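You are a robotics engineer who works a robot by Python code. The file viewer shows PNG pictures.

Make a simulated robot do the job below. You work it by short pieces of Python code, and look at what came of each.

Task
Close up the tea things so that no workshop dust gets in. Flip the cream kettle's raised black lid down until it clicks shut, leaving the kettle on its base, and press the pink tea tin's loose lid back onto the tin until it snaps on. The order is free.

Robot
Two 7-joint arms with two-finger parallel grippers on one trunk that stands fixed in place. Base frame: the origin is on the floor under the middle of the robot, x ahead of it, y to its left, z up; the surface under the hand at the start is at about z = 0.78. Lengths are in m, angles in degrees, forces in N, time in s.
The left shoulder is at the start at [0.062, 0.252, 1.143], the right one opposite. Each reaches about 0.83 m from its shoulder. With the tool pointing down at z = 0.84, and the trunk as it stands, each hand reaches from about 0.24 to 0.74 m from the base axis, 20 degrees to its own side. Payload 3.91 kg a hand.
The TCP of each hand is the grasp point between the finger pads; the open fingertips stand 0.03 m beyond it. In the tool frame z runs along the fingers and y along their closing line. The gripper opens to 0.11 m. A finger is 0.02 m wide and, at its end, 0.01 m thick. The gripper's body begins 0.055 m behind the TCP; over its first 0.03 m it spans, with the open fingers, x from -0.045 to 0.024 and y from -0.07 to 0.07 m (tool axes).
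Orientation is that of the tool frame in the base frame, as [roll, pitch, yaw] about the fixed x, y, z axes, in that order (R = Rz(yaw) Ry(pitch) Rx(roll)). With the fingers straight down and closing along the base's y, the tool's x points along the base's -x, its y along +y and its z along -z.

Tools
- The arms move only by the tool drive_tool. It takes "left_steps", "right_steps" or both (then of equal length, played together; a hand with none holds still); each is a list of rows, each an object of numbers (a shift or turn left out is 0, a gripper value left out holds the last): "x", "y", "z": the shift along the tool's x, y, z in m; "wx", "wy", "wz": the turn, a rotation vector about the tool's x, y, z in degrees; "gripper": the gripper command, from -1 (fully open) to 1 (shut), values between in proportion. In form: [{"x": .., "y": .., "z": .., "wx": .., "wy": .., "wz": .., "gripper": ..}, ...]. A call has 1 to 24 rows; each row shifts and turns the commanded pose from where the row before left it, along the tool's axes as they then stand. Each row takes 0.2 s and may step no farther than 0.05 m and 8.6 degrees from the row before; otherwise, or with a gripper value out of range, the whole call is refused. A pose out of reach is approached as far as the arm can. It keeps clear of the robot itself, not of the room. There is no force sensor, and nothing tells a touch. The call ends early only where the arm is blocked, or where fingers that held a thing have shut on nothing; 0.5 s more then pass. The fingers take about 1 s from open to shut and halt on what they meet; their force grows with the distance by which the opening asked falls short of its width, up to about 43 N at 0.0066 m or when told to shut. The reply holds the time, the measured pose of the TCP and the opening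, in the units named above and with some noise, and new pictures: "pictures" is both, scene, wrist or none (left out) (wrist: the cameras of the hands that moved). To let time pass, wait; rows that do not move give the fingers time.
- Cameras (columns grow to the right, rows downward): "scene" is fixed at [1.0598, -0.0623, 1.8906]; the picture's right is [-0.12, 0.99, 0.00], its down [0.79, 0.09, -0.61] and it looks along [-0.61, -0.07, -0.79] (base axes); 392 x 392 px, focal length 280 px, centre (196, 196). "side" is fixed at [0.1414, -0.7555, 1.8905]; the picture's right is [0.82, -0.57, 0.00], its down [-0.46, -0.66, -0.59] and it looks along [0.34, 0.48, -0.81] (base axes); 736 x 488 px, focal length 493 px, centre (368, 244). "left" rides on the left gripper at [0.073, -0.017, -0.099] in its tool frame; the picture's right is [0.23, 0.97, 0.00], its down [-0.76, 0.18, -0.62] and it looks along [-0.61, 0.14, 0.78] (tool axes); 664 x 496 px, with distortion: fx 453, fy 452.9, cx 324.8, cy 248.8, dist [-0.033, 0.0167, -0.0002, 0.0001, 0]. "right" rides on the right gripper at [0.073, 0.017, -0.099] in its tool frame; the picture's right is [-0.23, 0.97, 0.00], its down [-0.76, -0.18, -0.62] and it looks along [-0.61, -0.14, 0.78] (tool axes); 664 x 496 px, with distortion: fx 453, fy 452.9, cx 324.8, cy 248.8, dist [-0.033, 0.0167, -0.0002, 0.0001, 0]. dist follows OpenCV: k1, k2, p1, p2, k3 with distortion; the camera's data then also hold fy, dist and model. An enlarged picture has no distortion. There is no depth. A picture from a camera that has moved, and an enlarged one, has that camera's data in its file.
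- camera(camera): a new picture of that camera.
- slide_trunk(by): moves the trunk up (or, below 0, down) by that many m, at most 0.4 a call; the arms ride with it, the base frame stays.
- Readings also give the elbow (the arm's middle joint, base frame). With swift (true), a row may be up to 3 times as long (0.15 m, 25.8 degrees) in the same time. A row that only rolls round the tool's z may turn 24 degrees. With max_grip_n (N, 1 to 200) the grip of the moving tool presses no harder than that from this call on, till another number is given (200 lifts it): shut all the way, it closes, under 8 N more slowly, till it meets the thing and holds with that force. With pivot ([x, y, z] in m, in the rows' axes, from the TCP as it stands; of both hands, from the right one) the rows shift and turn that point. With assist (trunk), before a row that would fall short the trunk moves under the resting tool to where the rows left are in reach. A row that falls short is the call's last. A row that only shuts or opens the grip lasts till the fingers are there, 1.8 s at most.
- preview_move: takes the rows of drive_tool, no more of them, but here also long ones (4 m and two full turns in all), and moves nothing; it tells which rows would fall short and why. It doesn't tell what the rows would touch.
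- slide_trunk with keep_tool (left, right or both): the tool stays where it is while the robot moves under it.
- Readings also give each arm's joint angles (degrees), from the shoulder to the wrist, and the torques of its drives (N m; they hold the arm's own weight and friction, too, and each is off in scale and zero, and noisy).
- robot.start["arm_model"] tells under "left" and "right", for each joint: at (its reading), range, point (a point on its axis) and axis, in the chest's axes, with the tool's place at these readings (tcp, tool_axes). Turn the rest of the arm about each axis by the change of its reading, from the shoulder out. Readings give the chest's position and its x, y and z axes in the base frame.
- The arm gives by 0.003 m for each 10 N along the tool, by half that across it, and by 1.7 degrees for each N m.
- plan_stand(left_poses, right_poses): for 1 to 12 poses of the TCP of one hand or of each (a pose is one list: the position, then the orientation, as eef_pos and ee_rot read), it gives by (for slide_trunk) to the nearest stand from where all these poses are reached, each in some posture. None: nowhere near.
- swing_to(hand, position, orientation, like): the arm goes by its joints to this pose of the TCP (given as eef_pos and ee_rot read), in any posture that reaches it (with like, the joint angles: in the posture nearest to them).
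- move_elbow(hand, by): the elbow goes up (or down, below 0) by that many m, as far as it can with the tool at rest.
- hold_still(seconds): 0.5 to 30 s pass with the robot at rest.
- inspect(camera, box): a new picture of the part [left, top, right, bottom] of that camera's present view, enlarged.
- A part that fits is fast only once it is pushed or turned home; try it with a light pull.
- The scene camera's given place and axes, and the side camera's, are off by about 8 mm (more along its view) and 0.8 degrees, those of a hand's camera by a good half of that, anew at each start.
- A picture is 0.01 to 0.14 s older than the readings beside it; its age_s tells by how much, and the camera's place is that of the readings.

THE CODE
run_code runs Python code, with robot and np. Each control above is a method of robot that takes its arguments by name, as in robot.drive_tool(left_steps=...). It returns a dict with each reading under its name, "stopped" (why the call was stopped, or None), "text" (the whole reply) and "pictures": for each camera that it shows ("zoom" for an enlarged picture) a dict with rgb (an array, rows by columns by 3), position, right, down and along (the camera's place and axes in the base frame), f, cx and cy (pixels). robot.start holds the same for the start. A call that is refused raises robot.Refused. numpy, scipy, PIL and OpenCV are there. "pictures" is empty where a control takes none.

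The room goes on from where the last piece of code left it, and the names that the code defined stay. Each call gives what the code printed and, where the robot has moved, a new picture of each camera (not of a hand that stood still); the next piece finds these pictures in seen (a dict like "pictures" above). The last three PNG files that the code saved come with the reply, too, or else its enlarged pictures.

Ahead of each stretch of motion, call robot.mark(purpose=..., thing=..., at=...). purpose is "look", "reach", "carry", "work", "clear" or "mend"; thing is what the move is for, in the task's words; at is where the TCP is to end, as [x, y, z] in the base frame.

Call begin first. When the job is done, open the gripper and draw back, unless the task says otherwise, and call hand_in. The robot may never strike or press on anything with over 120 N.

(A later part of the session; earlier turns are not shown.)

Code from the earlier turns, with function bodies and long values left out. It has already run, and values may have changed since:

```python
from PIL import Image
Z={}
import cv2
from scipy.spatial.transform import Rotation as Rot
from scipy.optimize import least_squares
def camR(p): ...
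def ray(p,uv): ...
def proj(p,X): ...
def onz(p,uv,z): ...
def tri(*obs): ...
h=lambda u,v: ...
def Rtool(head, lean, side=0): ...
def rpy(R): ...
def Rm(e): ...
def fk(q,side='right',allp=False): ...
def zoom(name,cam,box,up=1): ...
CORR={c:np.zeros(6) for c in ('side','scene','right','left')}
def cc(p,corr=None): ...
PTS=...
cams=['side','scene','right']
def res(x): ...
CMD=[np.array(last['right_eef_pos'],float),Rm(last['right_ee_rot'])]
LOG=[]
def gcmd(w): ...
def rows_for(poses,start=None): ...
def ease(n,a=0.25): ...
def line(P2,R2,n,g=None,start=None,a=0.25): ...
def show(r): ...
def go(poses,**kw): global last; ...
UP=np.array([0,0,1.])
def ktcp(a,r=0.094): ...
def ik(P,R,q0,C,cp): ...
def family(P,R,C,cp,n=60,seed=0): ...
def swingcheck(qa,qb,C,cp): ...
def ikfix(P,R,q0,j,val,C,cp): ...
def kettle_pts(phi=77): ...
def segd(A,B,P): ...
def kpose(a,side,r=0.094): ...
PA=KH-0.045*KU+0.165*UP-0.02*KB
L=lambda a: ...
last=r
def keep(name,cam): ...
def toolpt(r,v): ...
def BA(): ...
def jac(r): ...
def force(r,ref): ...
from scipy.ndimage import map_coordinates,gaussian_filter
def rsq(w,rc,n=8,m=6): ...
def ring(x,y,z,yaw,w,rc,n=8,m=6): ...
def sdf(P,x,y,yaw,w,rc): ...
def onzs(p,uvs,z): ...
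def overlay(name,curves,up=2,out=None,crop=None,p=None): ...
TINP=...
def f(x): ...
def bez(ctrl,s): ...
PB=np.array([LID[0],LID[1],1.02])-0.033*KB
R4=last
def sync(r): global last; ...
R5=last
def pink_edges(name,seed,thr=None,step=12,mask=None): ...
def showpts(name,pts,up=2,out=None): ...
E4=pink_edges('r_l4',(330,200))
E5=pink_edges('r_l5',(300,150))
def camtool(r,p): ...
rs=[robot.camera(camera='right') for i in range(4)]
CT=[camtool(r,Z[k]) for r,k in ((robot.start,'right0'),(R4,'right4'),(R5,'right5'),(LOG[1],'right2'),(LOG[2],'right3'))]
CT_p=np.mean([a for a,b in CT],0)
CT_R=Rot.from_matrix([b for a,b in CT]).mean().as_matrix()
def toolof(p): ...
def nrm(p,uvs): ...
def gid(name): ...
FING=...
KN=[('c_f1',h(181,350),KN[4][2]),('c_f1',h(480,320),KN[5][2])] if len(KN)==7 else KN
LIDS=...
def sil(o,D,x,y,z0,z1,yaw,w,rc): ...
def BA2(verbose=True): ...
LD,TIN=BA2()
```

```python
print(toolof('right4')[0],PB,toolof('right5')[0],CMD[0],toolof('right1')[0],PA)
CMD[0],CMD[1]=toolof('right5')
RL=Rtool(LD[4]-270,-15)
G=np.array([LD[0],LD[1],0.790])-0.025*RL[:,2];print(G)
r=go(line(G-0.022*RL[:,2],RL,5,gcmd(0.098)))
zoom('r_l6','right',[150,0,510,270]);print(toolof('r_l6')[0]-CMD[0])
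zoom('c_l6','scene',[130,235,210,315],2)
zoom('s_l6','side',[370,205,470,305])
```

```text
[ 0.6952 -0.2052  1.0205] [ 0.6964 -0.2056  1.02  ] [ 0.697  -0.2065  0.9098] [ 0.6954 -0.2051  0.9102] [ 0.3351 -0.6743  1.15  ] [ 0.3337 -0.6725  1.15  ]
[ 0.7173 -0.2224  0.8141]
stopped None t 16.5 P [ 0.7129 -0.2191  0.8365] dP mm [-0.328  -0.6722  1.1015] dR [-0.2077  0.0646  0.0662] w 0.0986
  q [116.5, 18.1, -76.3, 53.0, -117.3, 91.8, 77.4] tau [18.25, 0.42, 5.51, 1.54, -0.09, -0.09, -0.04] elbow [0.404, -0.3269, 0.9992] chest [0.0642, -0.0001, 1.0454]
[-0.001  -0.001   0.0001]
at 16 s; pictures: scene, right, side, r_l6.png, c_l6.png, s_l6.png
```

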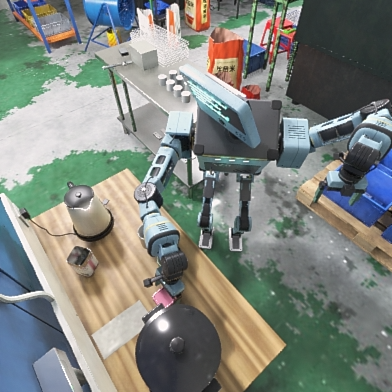

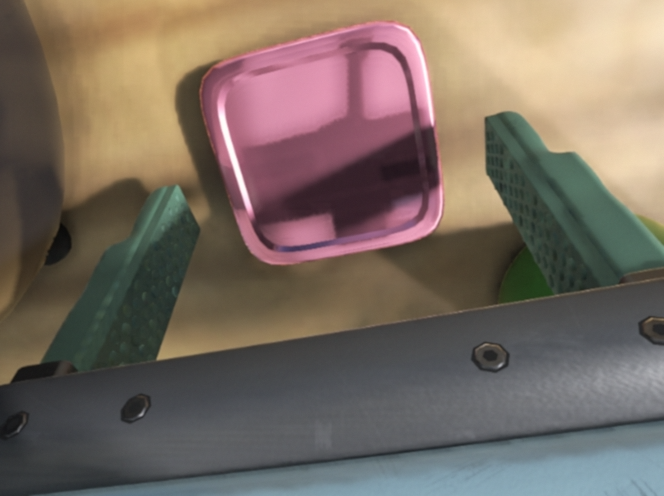

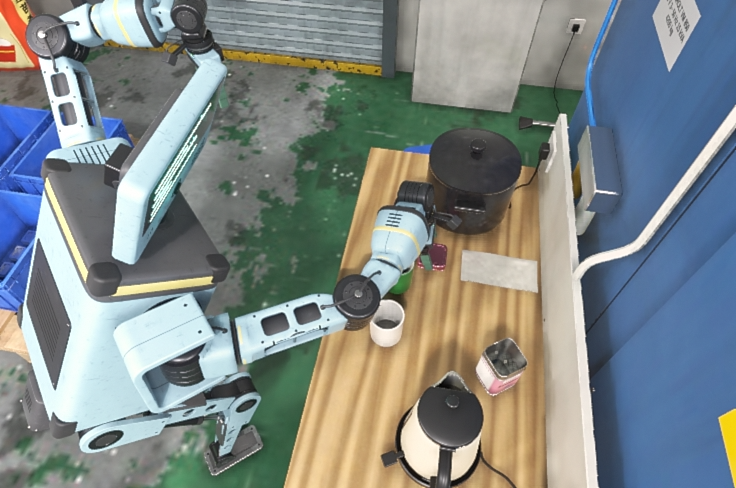

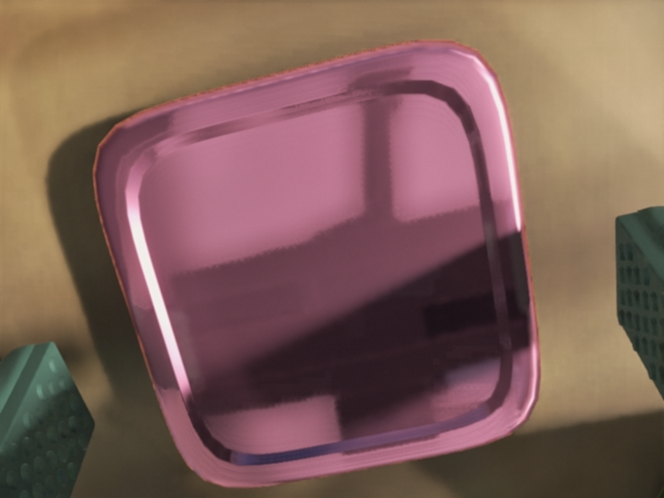

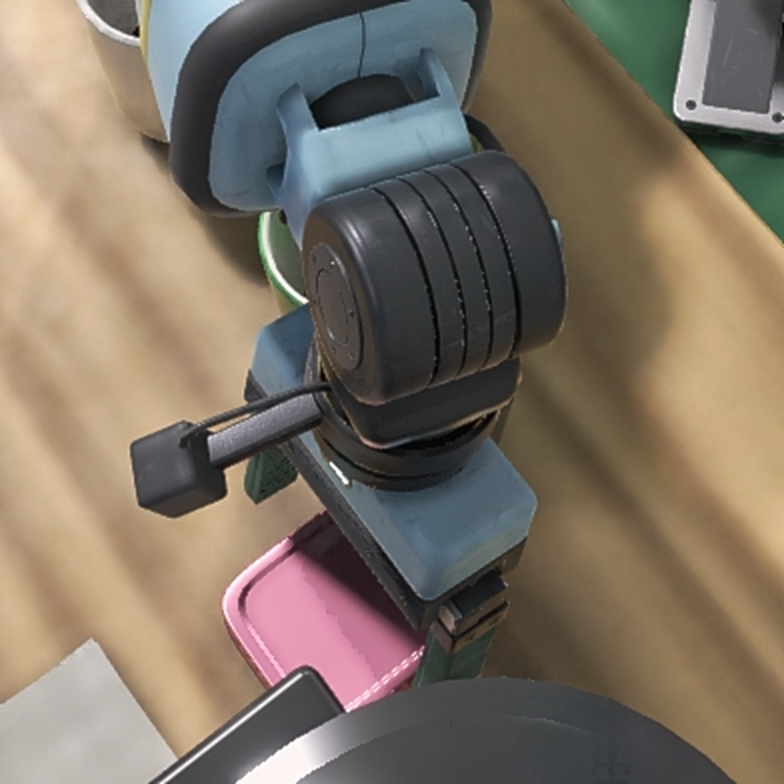

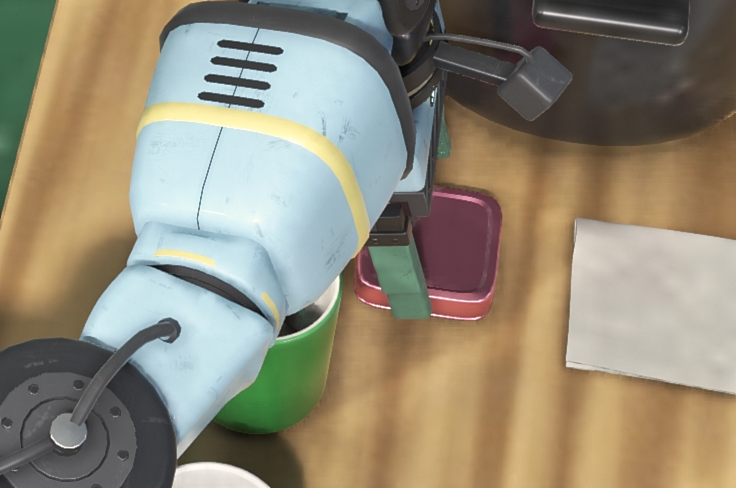

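```python
R6=last;keep('right6','right')
def fkb(r):
    p,T=fk(r['right_joint angles']);Cc=np.array(r['chest axes']).T;return Cc@p+r['chest position'],Cc@T
for r,k in ((robot.start,'right0'),(LOG[1],'right2'),(LOG[2],'right3'),(R4,'right4'),(R5,'right5'),(R6,'right6')):
    print(k,np.array(r['right_eef_pos']),(toolof(k)[0]-r['right_eef_pos'])*1000,(fkb(r)[0]-r['right_eef_pos'])*1000)
def setpose(names,P,R):
    for k in names:
        Z[k]['position']=P+R@CT_p;Z[k]['right'],Z[k]['down'],Z[k]['along']=(R@CT_R).T
def fuse(r,k,cmd=None):
    ps=[(np.array(r['right_eef_pos']),Rm(r['right_ee_rot'])),toolof(k)]
    P=np.mean([p for p,_ in ps]+([cmd] if cmd is not None else []),0);R=Rot.from_matrix([R for _,R in ps]).mean().as_matrix()
    g0=gid(k);setpose([n for n in Z if gid(n)==g0],P,R);return P,R
fuse(robot.start,'right0');fuse(R4,'right4',PB);fuse(R5,'right5',PB-0.11*UP);T6=fuse(R6,'right6',CMD[0])
E6=pink_edges('r_l6',(300,200));LIDS['r_l6']=E6
LD,TIN=BA2()
def camT(): return CT_p+CT_R@CORR['right'][:3],CT_R@Rot.from_rotvec(CORR['right'][3:]).as_matrix()
def fitlid(name,E,w,rc,x0,hh=0.0166):
    p=cc(name);D=nrm(p,E)@camR(p).T;o=p['position']
    s=least_squares(lambda x:sil(o,D,x[0],x[1],x[2]-hh,x[2],x[3]*1000,w,rc)*2000,x0,x_scale=.001,loss='soft_l1');return s.x*1000,s.fun.std()/2
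for w in (0.0375,0.038,0.0385): print(w,fitlid('r_l6',E6,w,LD[6],[.722,-.227,.795,.045]))
showpts('r_l6',E6)
```

```text
right0 [ 0.238  -0.3601  1.2283] [ 0.0746 -1.7067  0.7686] [-0.1277 -0.4871  0.407 ]
right2 [ 0.4355 -0.5986  1.0415] [-1.2615 -0.4262 -1.3033] [-0.4253  0.2497 -1.1521]
right3 [ 0.4341 -0.5981  1.0311] [ 1.7866 -1.5911  0.827 ] [0.7711 0.1459 0.1556]
right4 [ 0.6959 -0.2058  1.0201] [-0.7058  0.6078  0.4174] [ 0.6675  1.1181 -0.1438]
right5 [ 0.6954 -0.2051  0.9102] [ 1.604  -1.352  -0.4036] [ 0.1847 -0.5949  0.4938]
right6 [ 0.7129 -0.2191  0.8365] [-0.6787 -0.2791 -0.9836] [-1.909   0.9809 -1.3649]
side [ 0.0007 -0.0051  0.0065] [-0.3724 -0.2003 -0.3167]
scene [ 0.0024 -0.0031  0.0134] [-0.2844 -0.2106  0.6434]
right [-0.0018 -0.0001 -0.0009] [-0.6271 -0.0907  0.3611]
{'prside': 0.55, 'prscene': 0.73, 'prright': 0.93, 'grp': 0.22, 'pts': 0.43, 'kn': 0.6, 'fing': 0.6, 'fp': 0.66, 'Lr_l4': 0.28, 'Lr_l5': 0.21, 'Ls_lid': 0.69, 'Lc_lid': 1.87, 'Lr_lid': 1.22, 'Lr_l6': 0.13, 'Ts_tin': 0.63, 'Tc_tin': 0.72, 'Tr_tin': 0.54}
sw [ 0.316  -0.5813  0.8176]
green [ 0.5968 -0.2332  0.8718]
paper [ 0.7388 -0.3255  0.7789]
paper2 [ 0.8784 -0.4682  0.7779]
paper3 [ 0.9475 -0.3984  0.7808]
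knob [ 0.3713 -0.6624  1.0719]
knobc [ 0.4327 -0.6007  1.0171]
finger [0.0097 0.0005 0.0297]
lid [ 721.965  -226.8154  794.5302   16.7606   45.2113   38.4051   15.4173] [0.4367 0.4371 1.5094 0.7498 0.3192 0.1908 0.5236]
tin [ 630.4523 -570.5999  891.4474   -9.73     36.3287   14.7338] [0.5087 0.494  1.1885 0.488  0.1308 0.6197]
0.0375 (array([ 722.6265, -227.8955,  798.777 ,   45.0767]), np.float64(0.1915986268738948))
0.038 (array([ 722.4627, -227.4288,  796.6722,   45.0751]), np.float64(0.18635828189602865))
0.0385 (array([ 722.2988, -226.9618,  794.5661,   45.0735]), np.float64(0.18486809848144406))
at 16 s; pictures: p_r_l6.png
```

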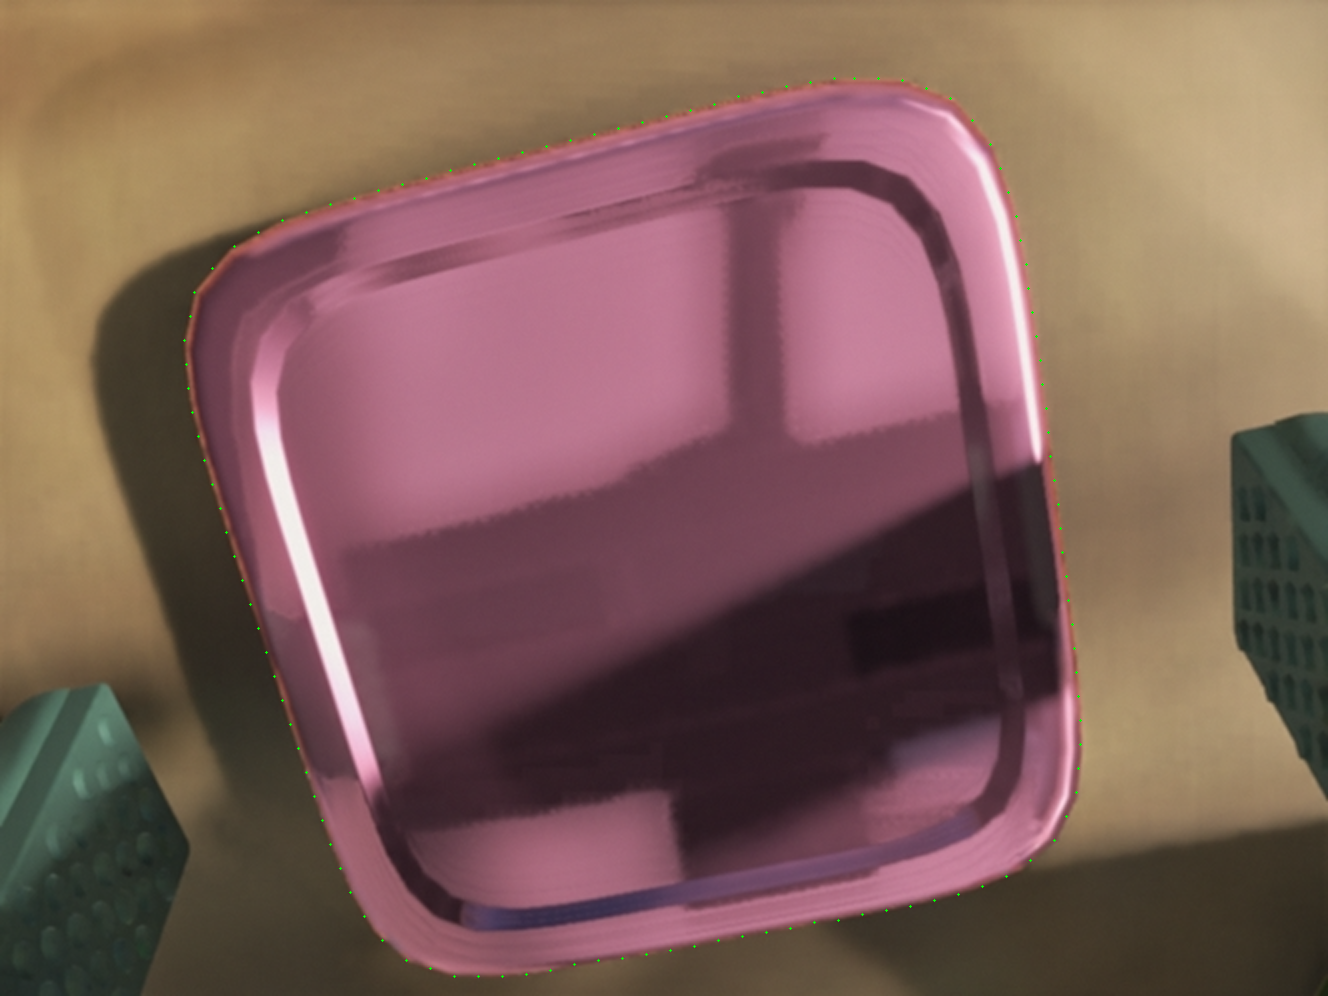

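```python
CMD[0]=T6[0].copy()
RL=Rtool(45.15-270,-15)
G=np.array([0.7222,-0.2270,0.7892])-0.025*RL[:,2]
r=go(line(G,RL,3,gcmd(0.094))+[(G,RL,1.0)],max_grip_n=30)
R7=r
zoom('r_l7','right',[130,20,530,320]);print(toolof('r_l7')[0]-CMD[0])
zoom('c_l7','scene',[132,263,198,329],2)
zoom('s_l7','side',[390,215,480,305])
```

```text
stopped None t 18.7 P [ 0.717  -0.2219  0.8129] dP mm [-0.6127  0.5367 -0.4481] dR [-0.2076  0.0649  0.1981] w 0.0809
  q [115.0, 17.1, -76.8, 49.8, -118.0, 89.0, 76.0] tau [18.64, 0.47, 5.53, 1.55, -0.11, -0.06, 0.01] elbow [0.4045, -0.3217, 0.989] chest [0.0641, -0.0001, 1.0454]
[ 0.0001 -0.0002 -0.0001]
at 19 s; pictures: scene, right, side, r_l7.png, c_l7.png, s_l7.png
```

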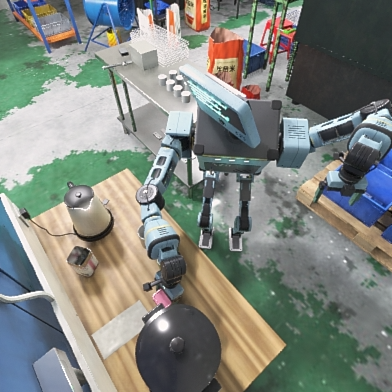

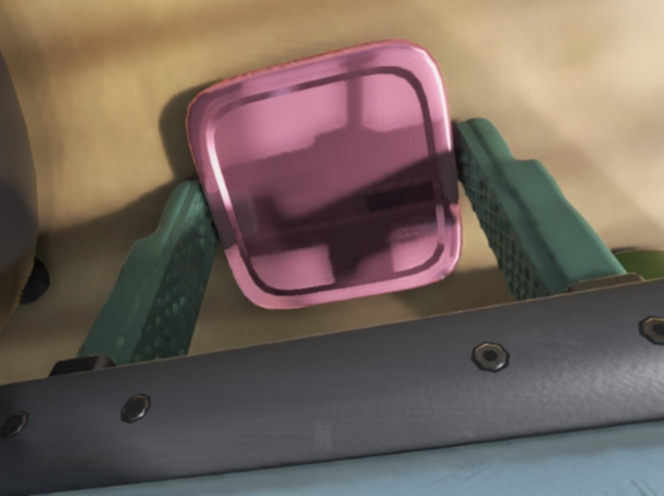

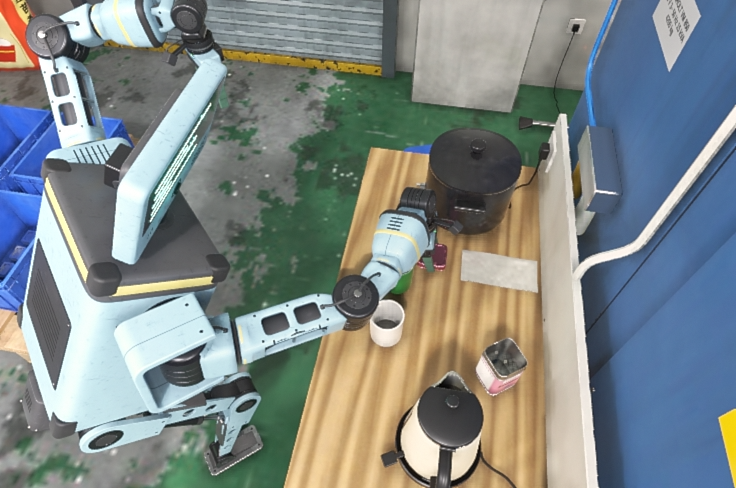

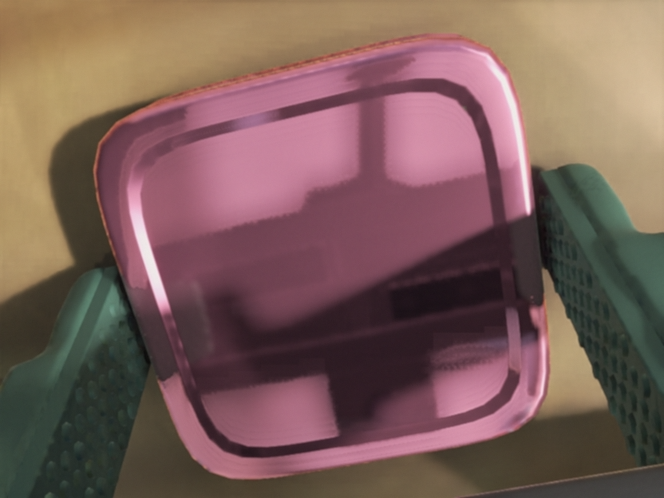

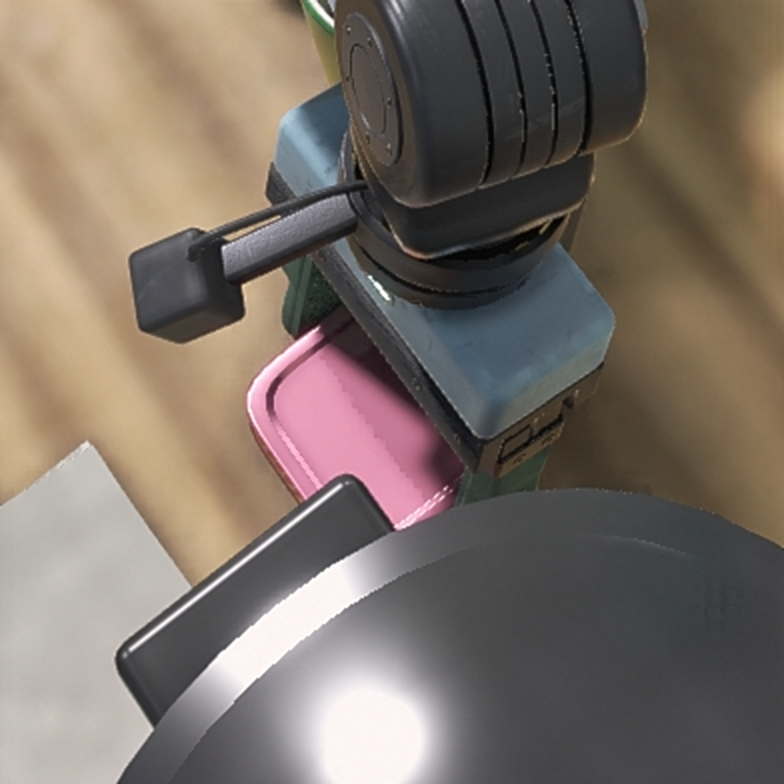

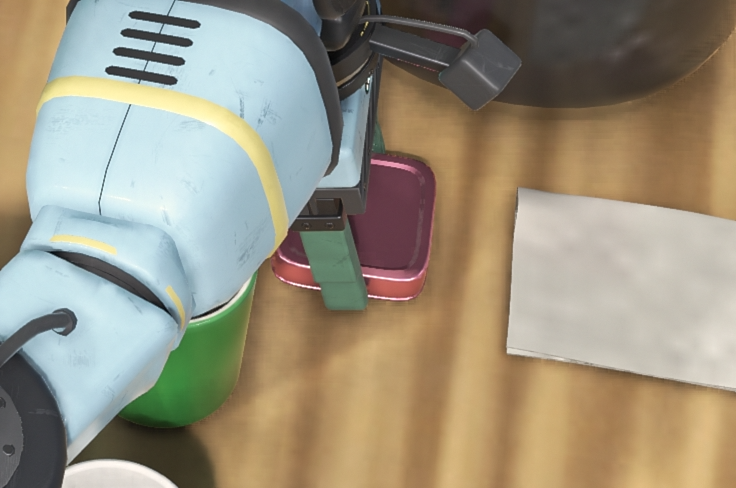

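```python
keep('right7','right')
T7=fuse(R7,'r_l7',CMD[0])
o,Rc=camT()
for uv in ((116,266),(540,170)):
    d=Rc@nrm(Z['r_l7'],uv)[0];print(o+d*(0.0297-o[2])/d[2])
E7=pink_edges('r_l7',(300,180))
E7=E7[~(((E7[:,0]>490)&(E7[:,1]>200)&(E7[:,1]<320))|((E7[:,0]<215)&(E7[:,1]>260)&(E7[:,1]<390)))]
print(fitlid('r_l7',E7,LD[5],LD[6],[.722,-.227,.795,.045]))
zoom('r_p1','right',[160,160,280,250]);zoom('r_p2','right',[400,105,520,195])
overlay('s_l7',[ring(LD[0],LD[1],LD[2],*LD[4:]),ring(LD[0],LD[1],LD[2]-LD[3],*LD[4:]),np.array([T7[0]+T7[1]@[x,y,0.03] for x in np.linspace(-.01,.01,5) for y in (0.0405,0.0505)])],up=4,crop=(250,130,470,330))
```

```text
[ 0.0095 -0.0421  0.0297]
[0.0102 0.0413 0.0297]
(array([ 722.0983, -226.8508,  795.4913,   45.1314]), np.float64(0.39434046153361785))
at 19 s; pictures: r_p1.png, r_p2.png, o_s_l7.png
```

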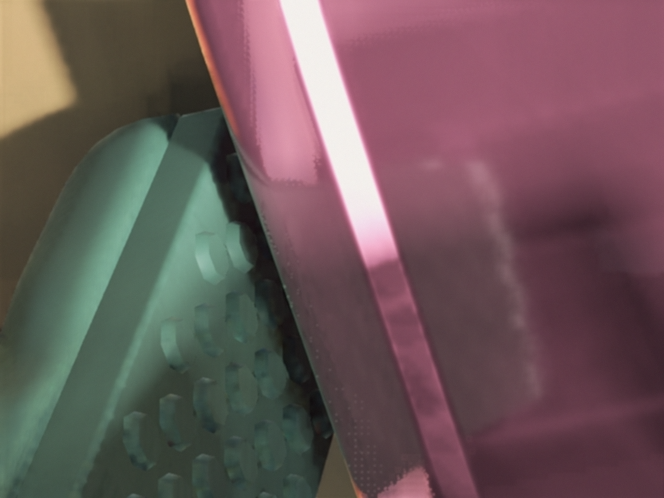

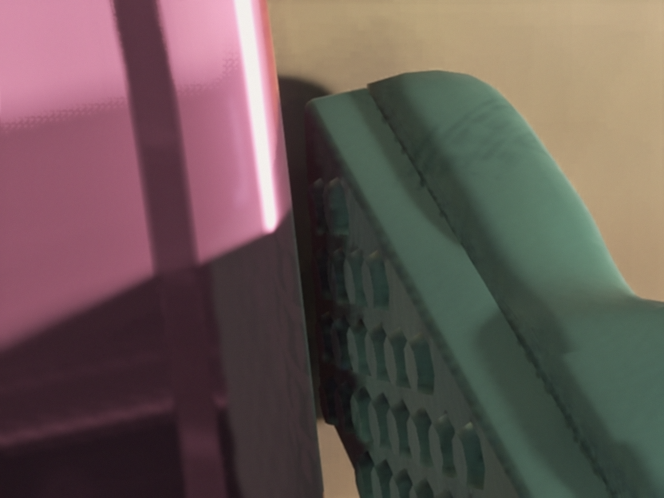

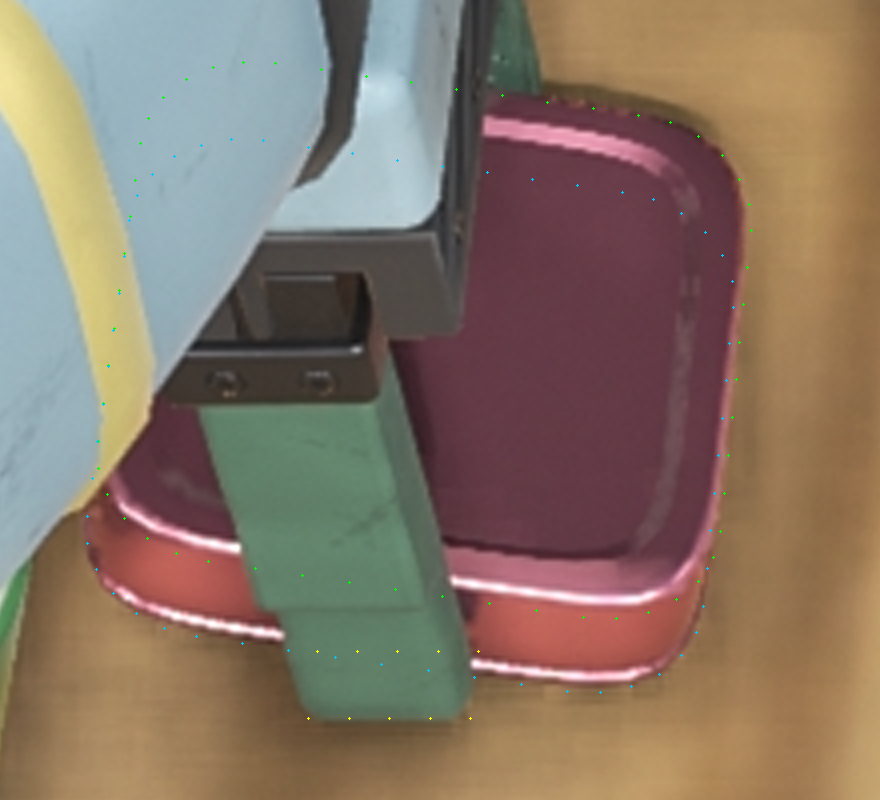

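```python
robot.mark(purpose='carry',thing="the pink tea tin's loose lid",at=[0.624,-0.5695,0.926])
r=robot.slide_trunk(by=0.12);show(r);R8=r;last=r
zoom('r_l8','right',[130,20,530,320])
print(toolof('r_l8')[0])
```

```text
stopped None t 20.7 P [ 0.7158 -0.2213  0.9308] dP mm [ -1.8127   1.1367 117.4519] dR [-0.1373  0.1359  0.1982] w 0.0809
  q [108.7, 11.0, -80.6, 36.0, -114.4, 84.6, 70.0] tau [19.57, 0.44, 4.3, 0.79, -0.09, -0.01, -0.07] elbow [0.3883, -0.2855, 1.1191] chest [0.042, 0.0007, 1.1623]
[ 0.7167 -0.2207  0.9318]
at 21 s; pictures: scene, right, left, side, r_l8.png
```

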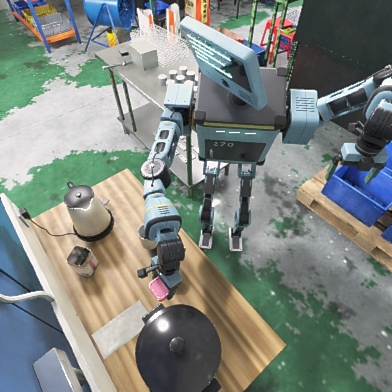

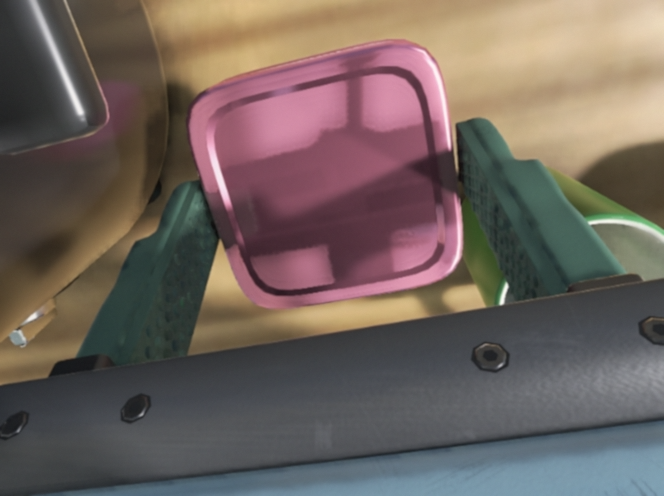

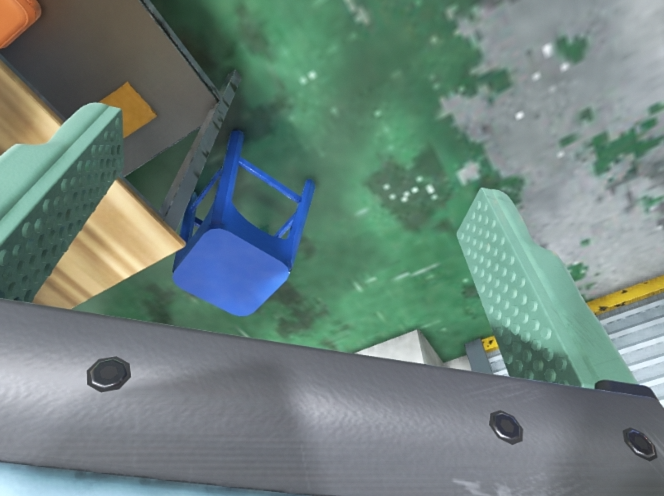

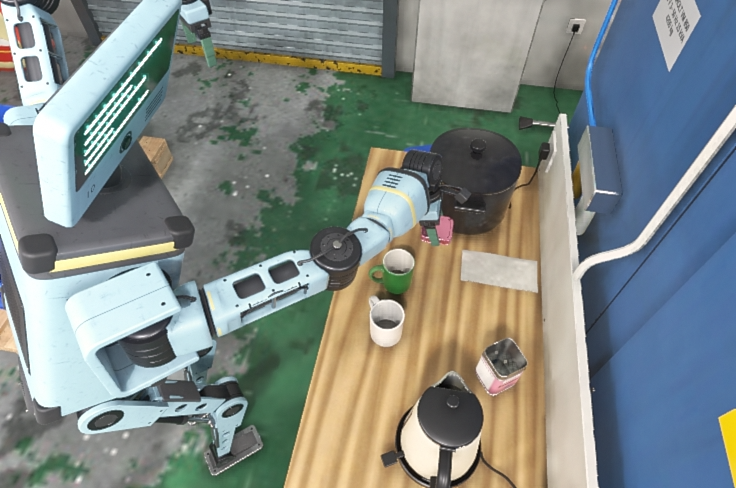

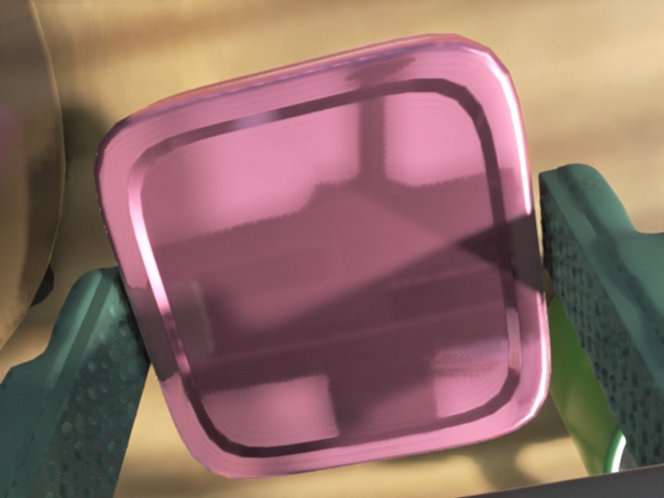

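```python
keep('right8','right');T8=fuse(R8,'r_l8');CMD[0],CMD[1]=T8[0].copy(),T8[1].copy()
LT=T7[1].T@(np.array([0.7221,-0.2269,0.7950])-T7[0]);LR=T7[1].T@Rot.from_euler('z',45.13,degrees=True).as_matrix()
print(LT)
def tool_for(x,y,ztop,yaw):
    R=Rot.from_euler('z',yaw+90,degrees=True).as_matrix()@LR.T
    return np.array([x,y,ztop])-R@LT,R
Ph,RT=tool_for(TIN[0],TIN[1],TIN[2]+0.0168+0.006,TIN[3]);print(Ph,RT[:,2],rpy(RT))
TF=np.array([np.cos(np.radians(TIN[3])),np.sin(np.radians(TIN[3])),0]);TS=np.cross(UP,TF)
im=Z['right8']['rgb'].copy()
for (lat,up,fw),col in zip(((0.115,0.035,0),(0.10,0.02,-0.01),(0.08,0.02,-0.01)),((0,255,0),(0,0,255),(255,0,0))):
    Z['tmp']=dict(Z['right8']);setpose(['tmp'],Ph+lat*TS+up*UP+fw*TF,RT)
    for u in proj(cc('tmp'),ring(*TIN)): cv2.circle(im,(int(u[0]),int(u[1])),1,col,-1)
del Z['tmp']
Image.fromarray(im).save('plan.png')
PV=Ph+0.10*TS+0.02*UP-0.008*TF
print(robot.preview_move(right_steps=rows_for(line(PV,RT,8)+[(Ph,RT),(Ph-0.04*UP,RT)]))['text'])
```

```text
[ 0.0016 -0.0001  0.0192]
[ 0.624  -0.5695  0.9324] [ 0.2571 -0.0473 -0.9652] [179.7652 -15.1527  -9.5179]
every row is in reach
at 21 s; pictures: scene, side, plan.png
```

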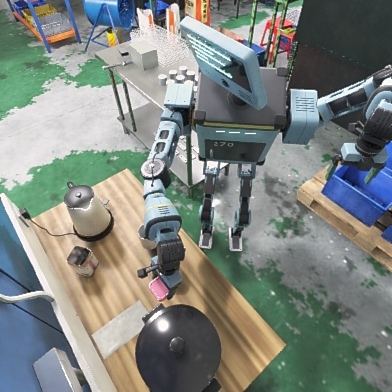

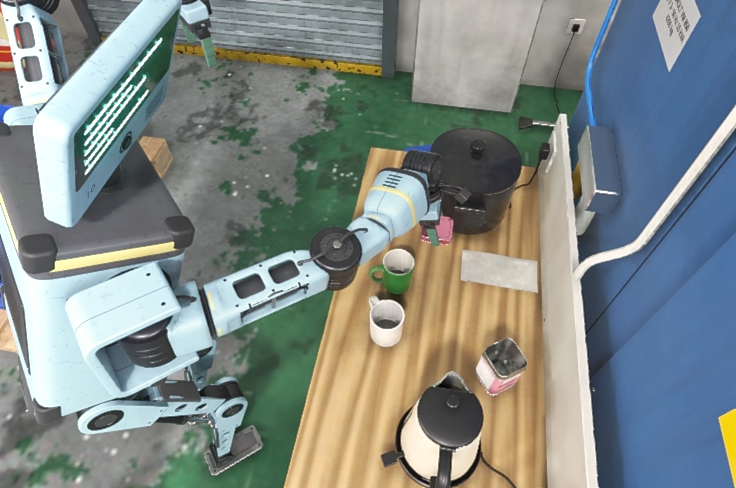

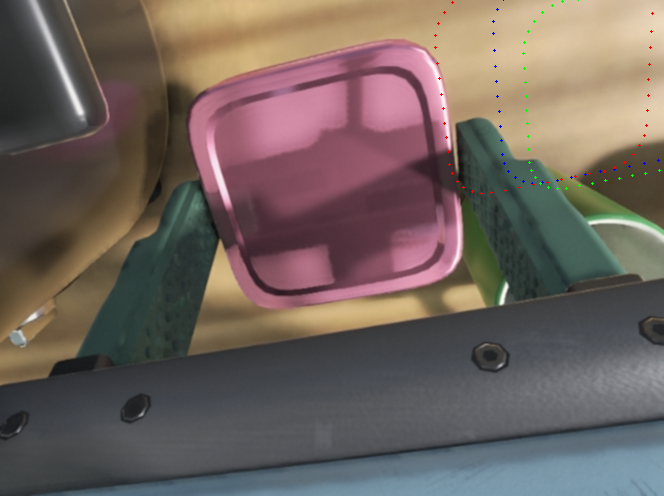

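```python
PV=Ph+0.08*TS+0.02*UP+0.008*TF
r=go(line(PV,RT,10));R9=r
zoom('r_t9','right',[384,0,664,250])
zoom('c_t9','scene',[60,225,140,305],2)
zoom('c_a9','scene',[50,150,170,270],2)
print(toolof('r_t9')[0]-CMD[0],fkb(r)[0]-CMD[0])
```

```text
stopped None t 23.1 P [ 0.6459 -0.4925  0.9533] dP mm [ 0.4878 -0.4723  0.8808] dR [0.1867 0.3264 0.0528] w 0.0809
  q [105.6, 51.0, -75.1, 59.1, -103.4, 79.1, 16.8] tau [14.96, 1.66, 6.45, 0.8, -0.04, -0.33, -0.04] elbow [0.2872, -0.4929, 1.1242] chest [0.0417, 0.0006, 1.1623]
[ 0.0011 -0.0024  0.0019] [ 0.001  -0.      0.0005]
at 23 s; pictures: scene, right, side, r_t9.png, c_t9.png, c_a9.png
```

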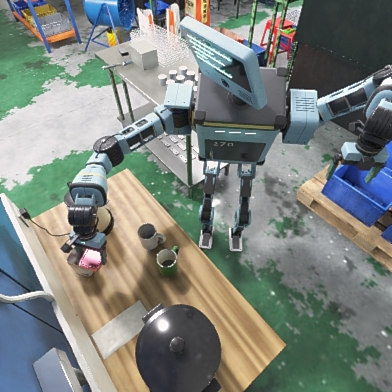

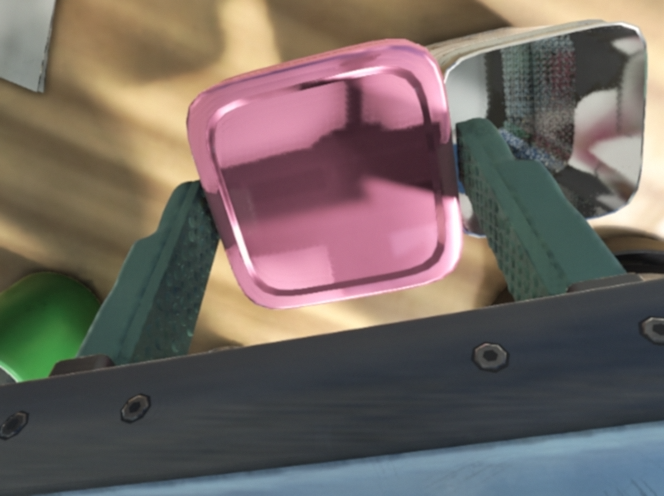

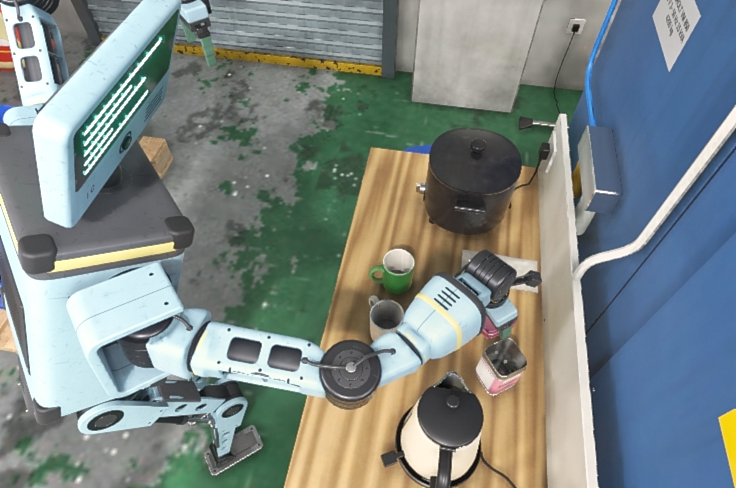

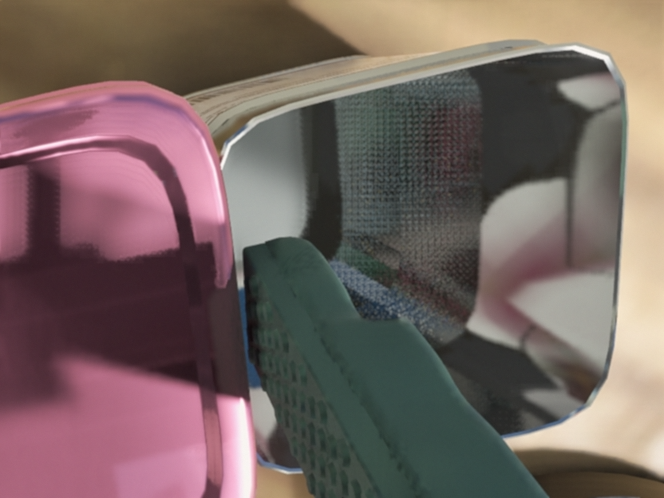

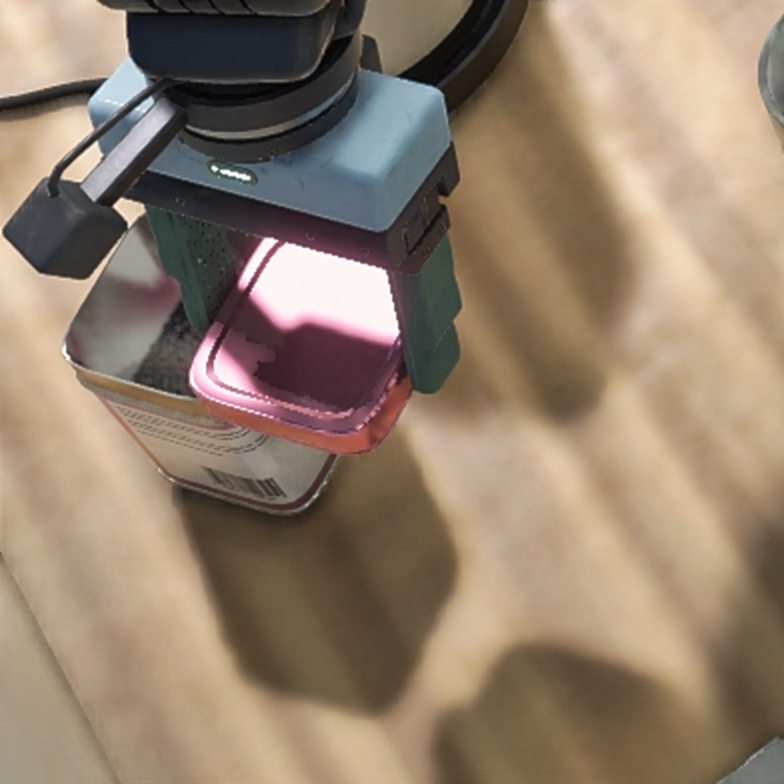

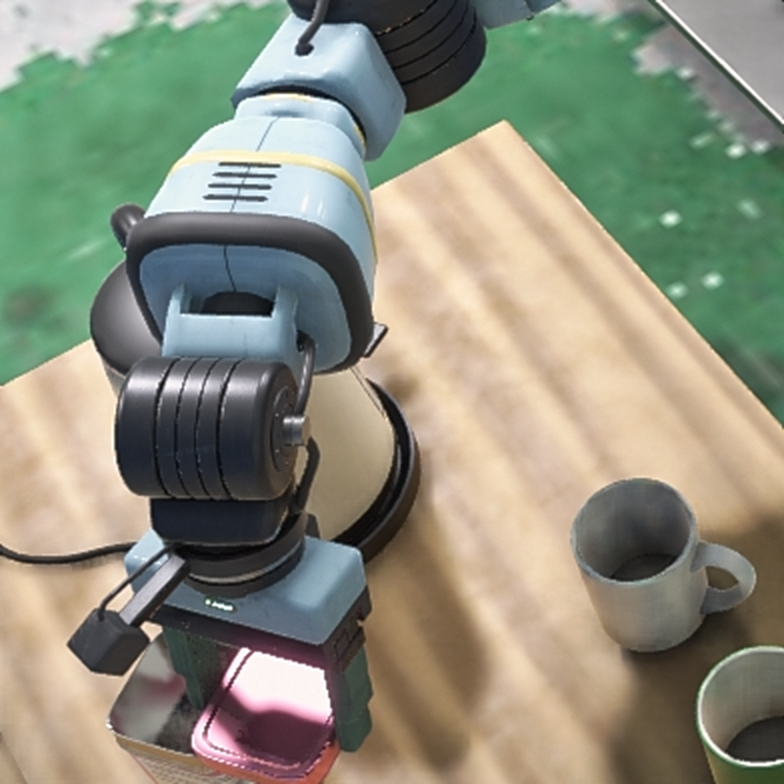

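```python
keep('right9','right')
zoom('s_t9','side',[460,305,542,387])
T9=(np.mean([R9['right_eef_pos'],fkb(R9)[0],toolof('r_t9')[0]],0),Rot.from_matrix([Rm(R9['right_ee_rot']),fkb(R9)[1],toolof('r_t9')[1]]).mean().as_matrix())
setpose(['r_t9','right9'],*T9);print(T9[0]-CMD[0],np.degrees(Rot.from_matrix(T9[1]@CMD[1].T).as_rotvec()))
E9=[(222,155),(229,140),(249,121),(282,106),(350,91),(420,75),(490,58),(540,46),(578,44),(608,55),(625,82),(628,115),(624,200),(620,270),(615,335),(605,378),(587,406),(560,424),(520,435),(290,474),(262,467)]
def fittin(name,E,w,rc):
    p=cc(name);D=nrm(p,E)@camR(p).T;o=p['position']
    s=least_squares(lambda x:sil(o,D,x[0],x[1],x[2],x[2],x[3]*1000,w,rc)*2000,[.63,-.57,.891,-.0097],x_scale=.001,loss='soft_l1');return s.x*1000,s.fun.std()/2
for w in (0.036,0.0363,0.0366): print(w,fittin('r_t9',E9,w,TIN[5]))
def heldrings(T):
    return [T[0]+(LT+ring(0,0,z,0,LD[5],LD[6])@LR.T)@T[1].T for z in (0,-LD[3])]
overlay('r_t9',[ring(*TIN)]+heldrings(T9))
overlay('c_t9',[ring(*TIN)]+heldrings(T9),up=5,crop=(20,90,250,270))
overlay('s_t9',[ring(*TIN)]+heldrings(T9)+[np.array([T9[0]+T9[1]@[x,y,0.03] for x in np.linspace(-.01,.01,5) for y in (0.0405,0.0505)])],up=3,crop=(180,20,580,440))
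```

```text
[ 0.0009 -0.001   0.0011] [0.1419 0.247  0.0753]
0.036 (array([ 630.8425, -569.2401,  895.465 ,   -9.7444]), np.float64(0.24198115995099928))
0.0363 (array([ 630.3199, -569.7431,  893.8912,   -9.7481]), np.float64(0.23483934954576727))
0.0366 (array([ 629.7975, -570.2455,  892.3184,   -9.7525]), np.float64(0.22864996172682686))
at 23 s; pictures: o_r_t9.png, o_c_t9.png, o_s_t9.png
```

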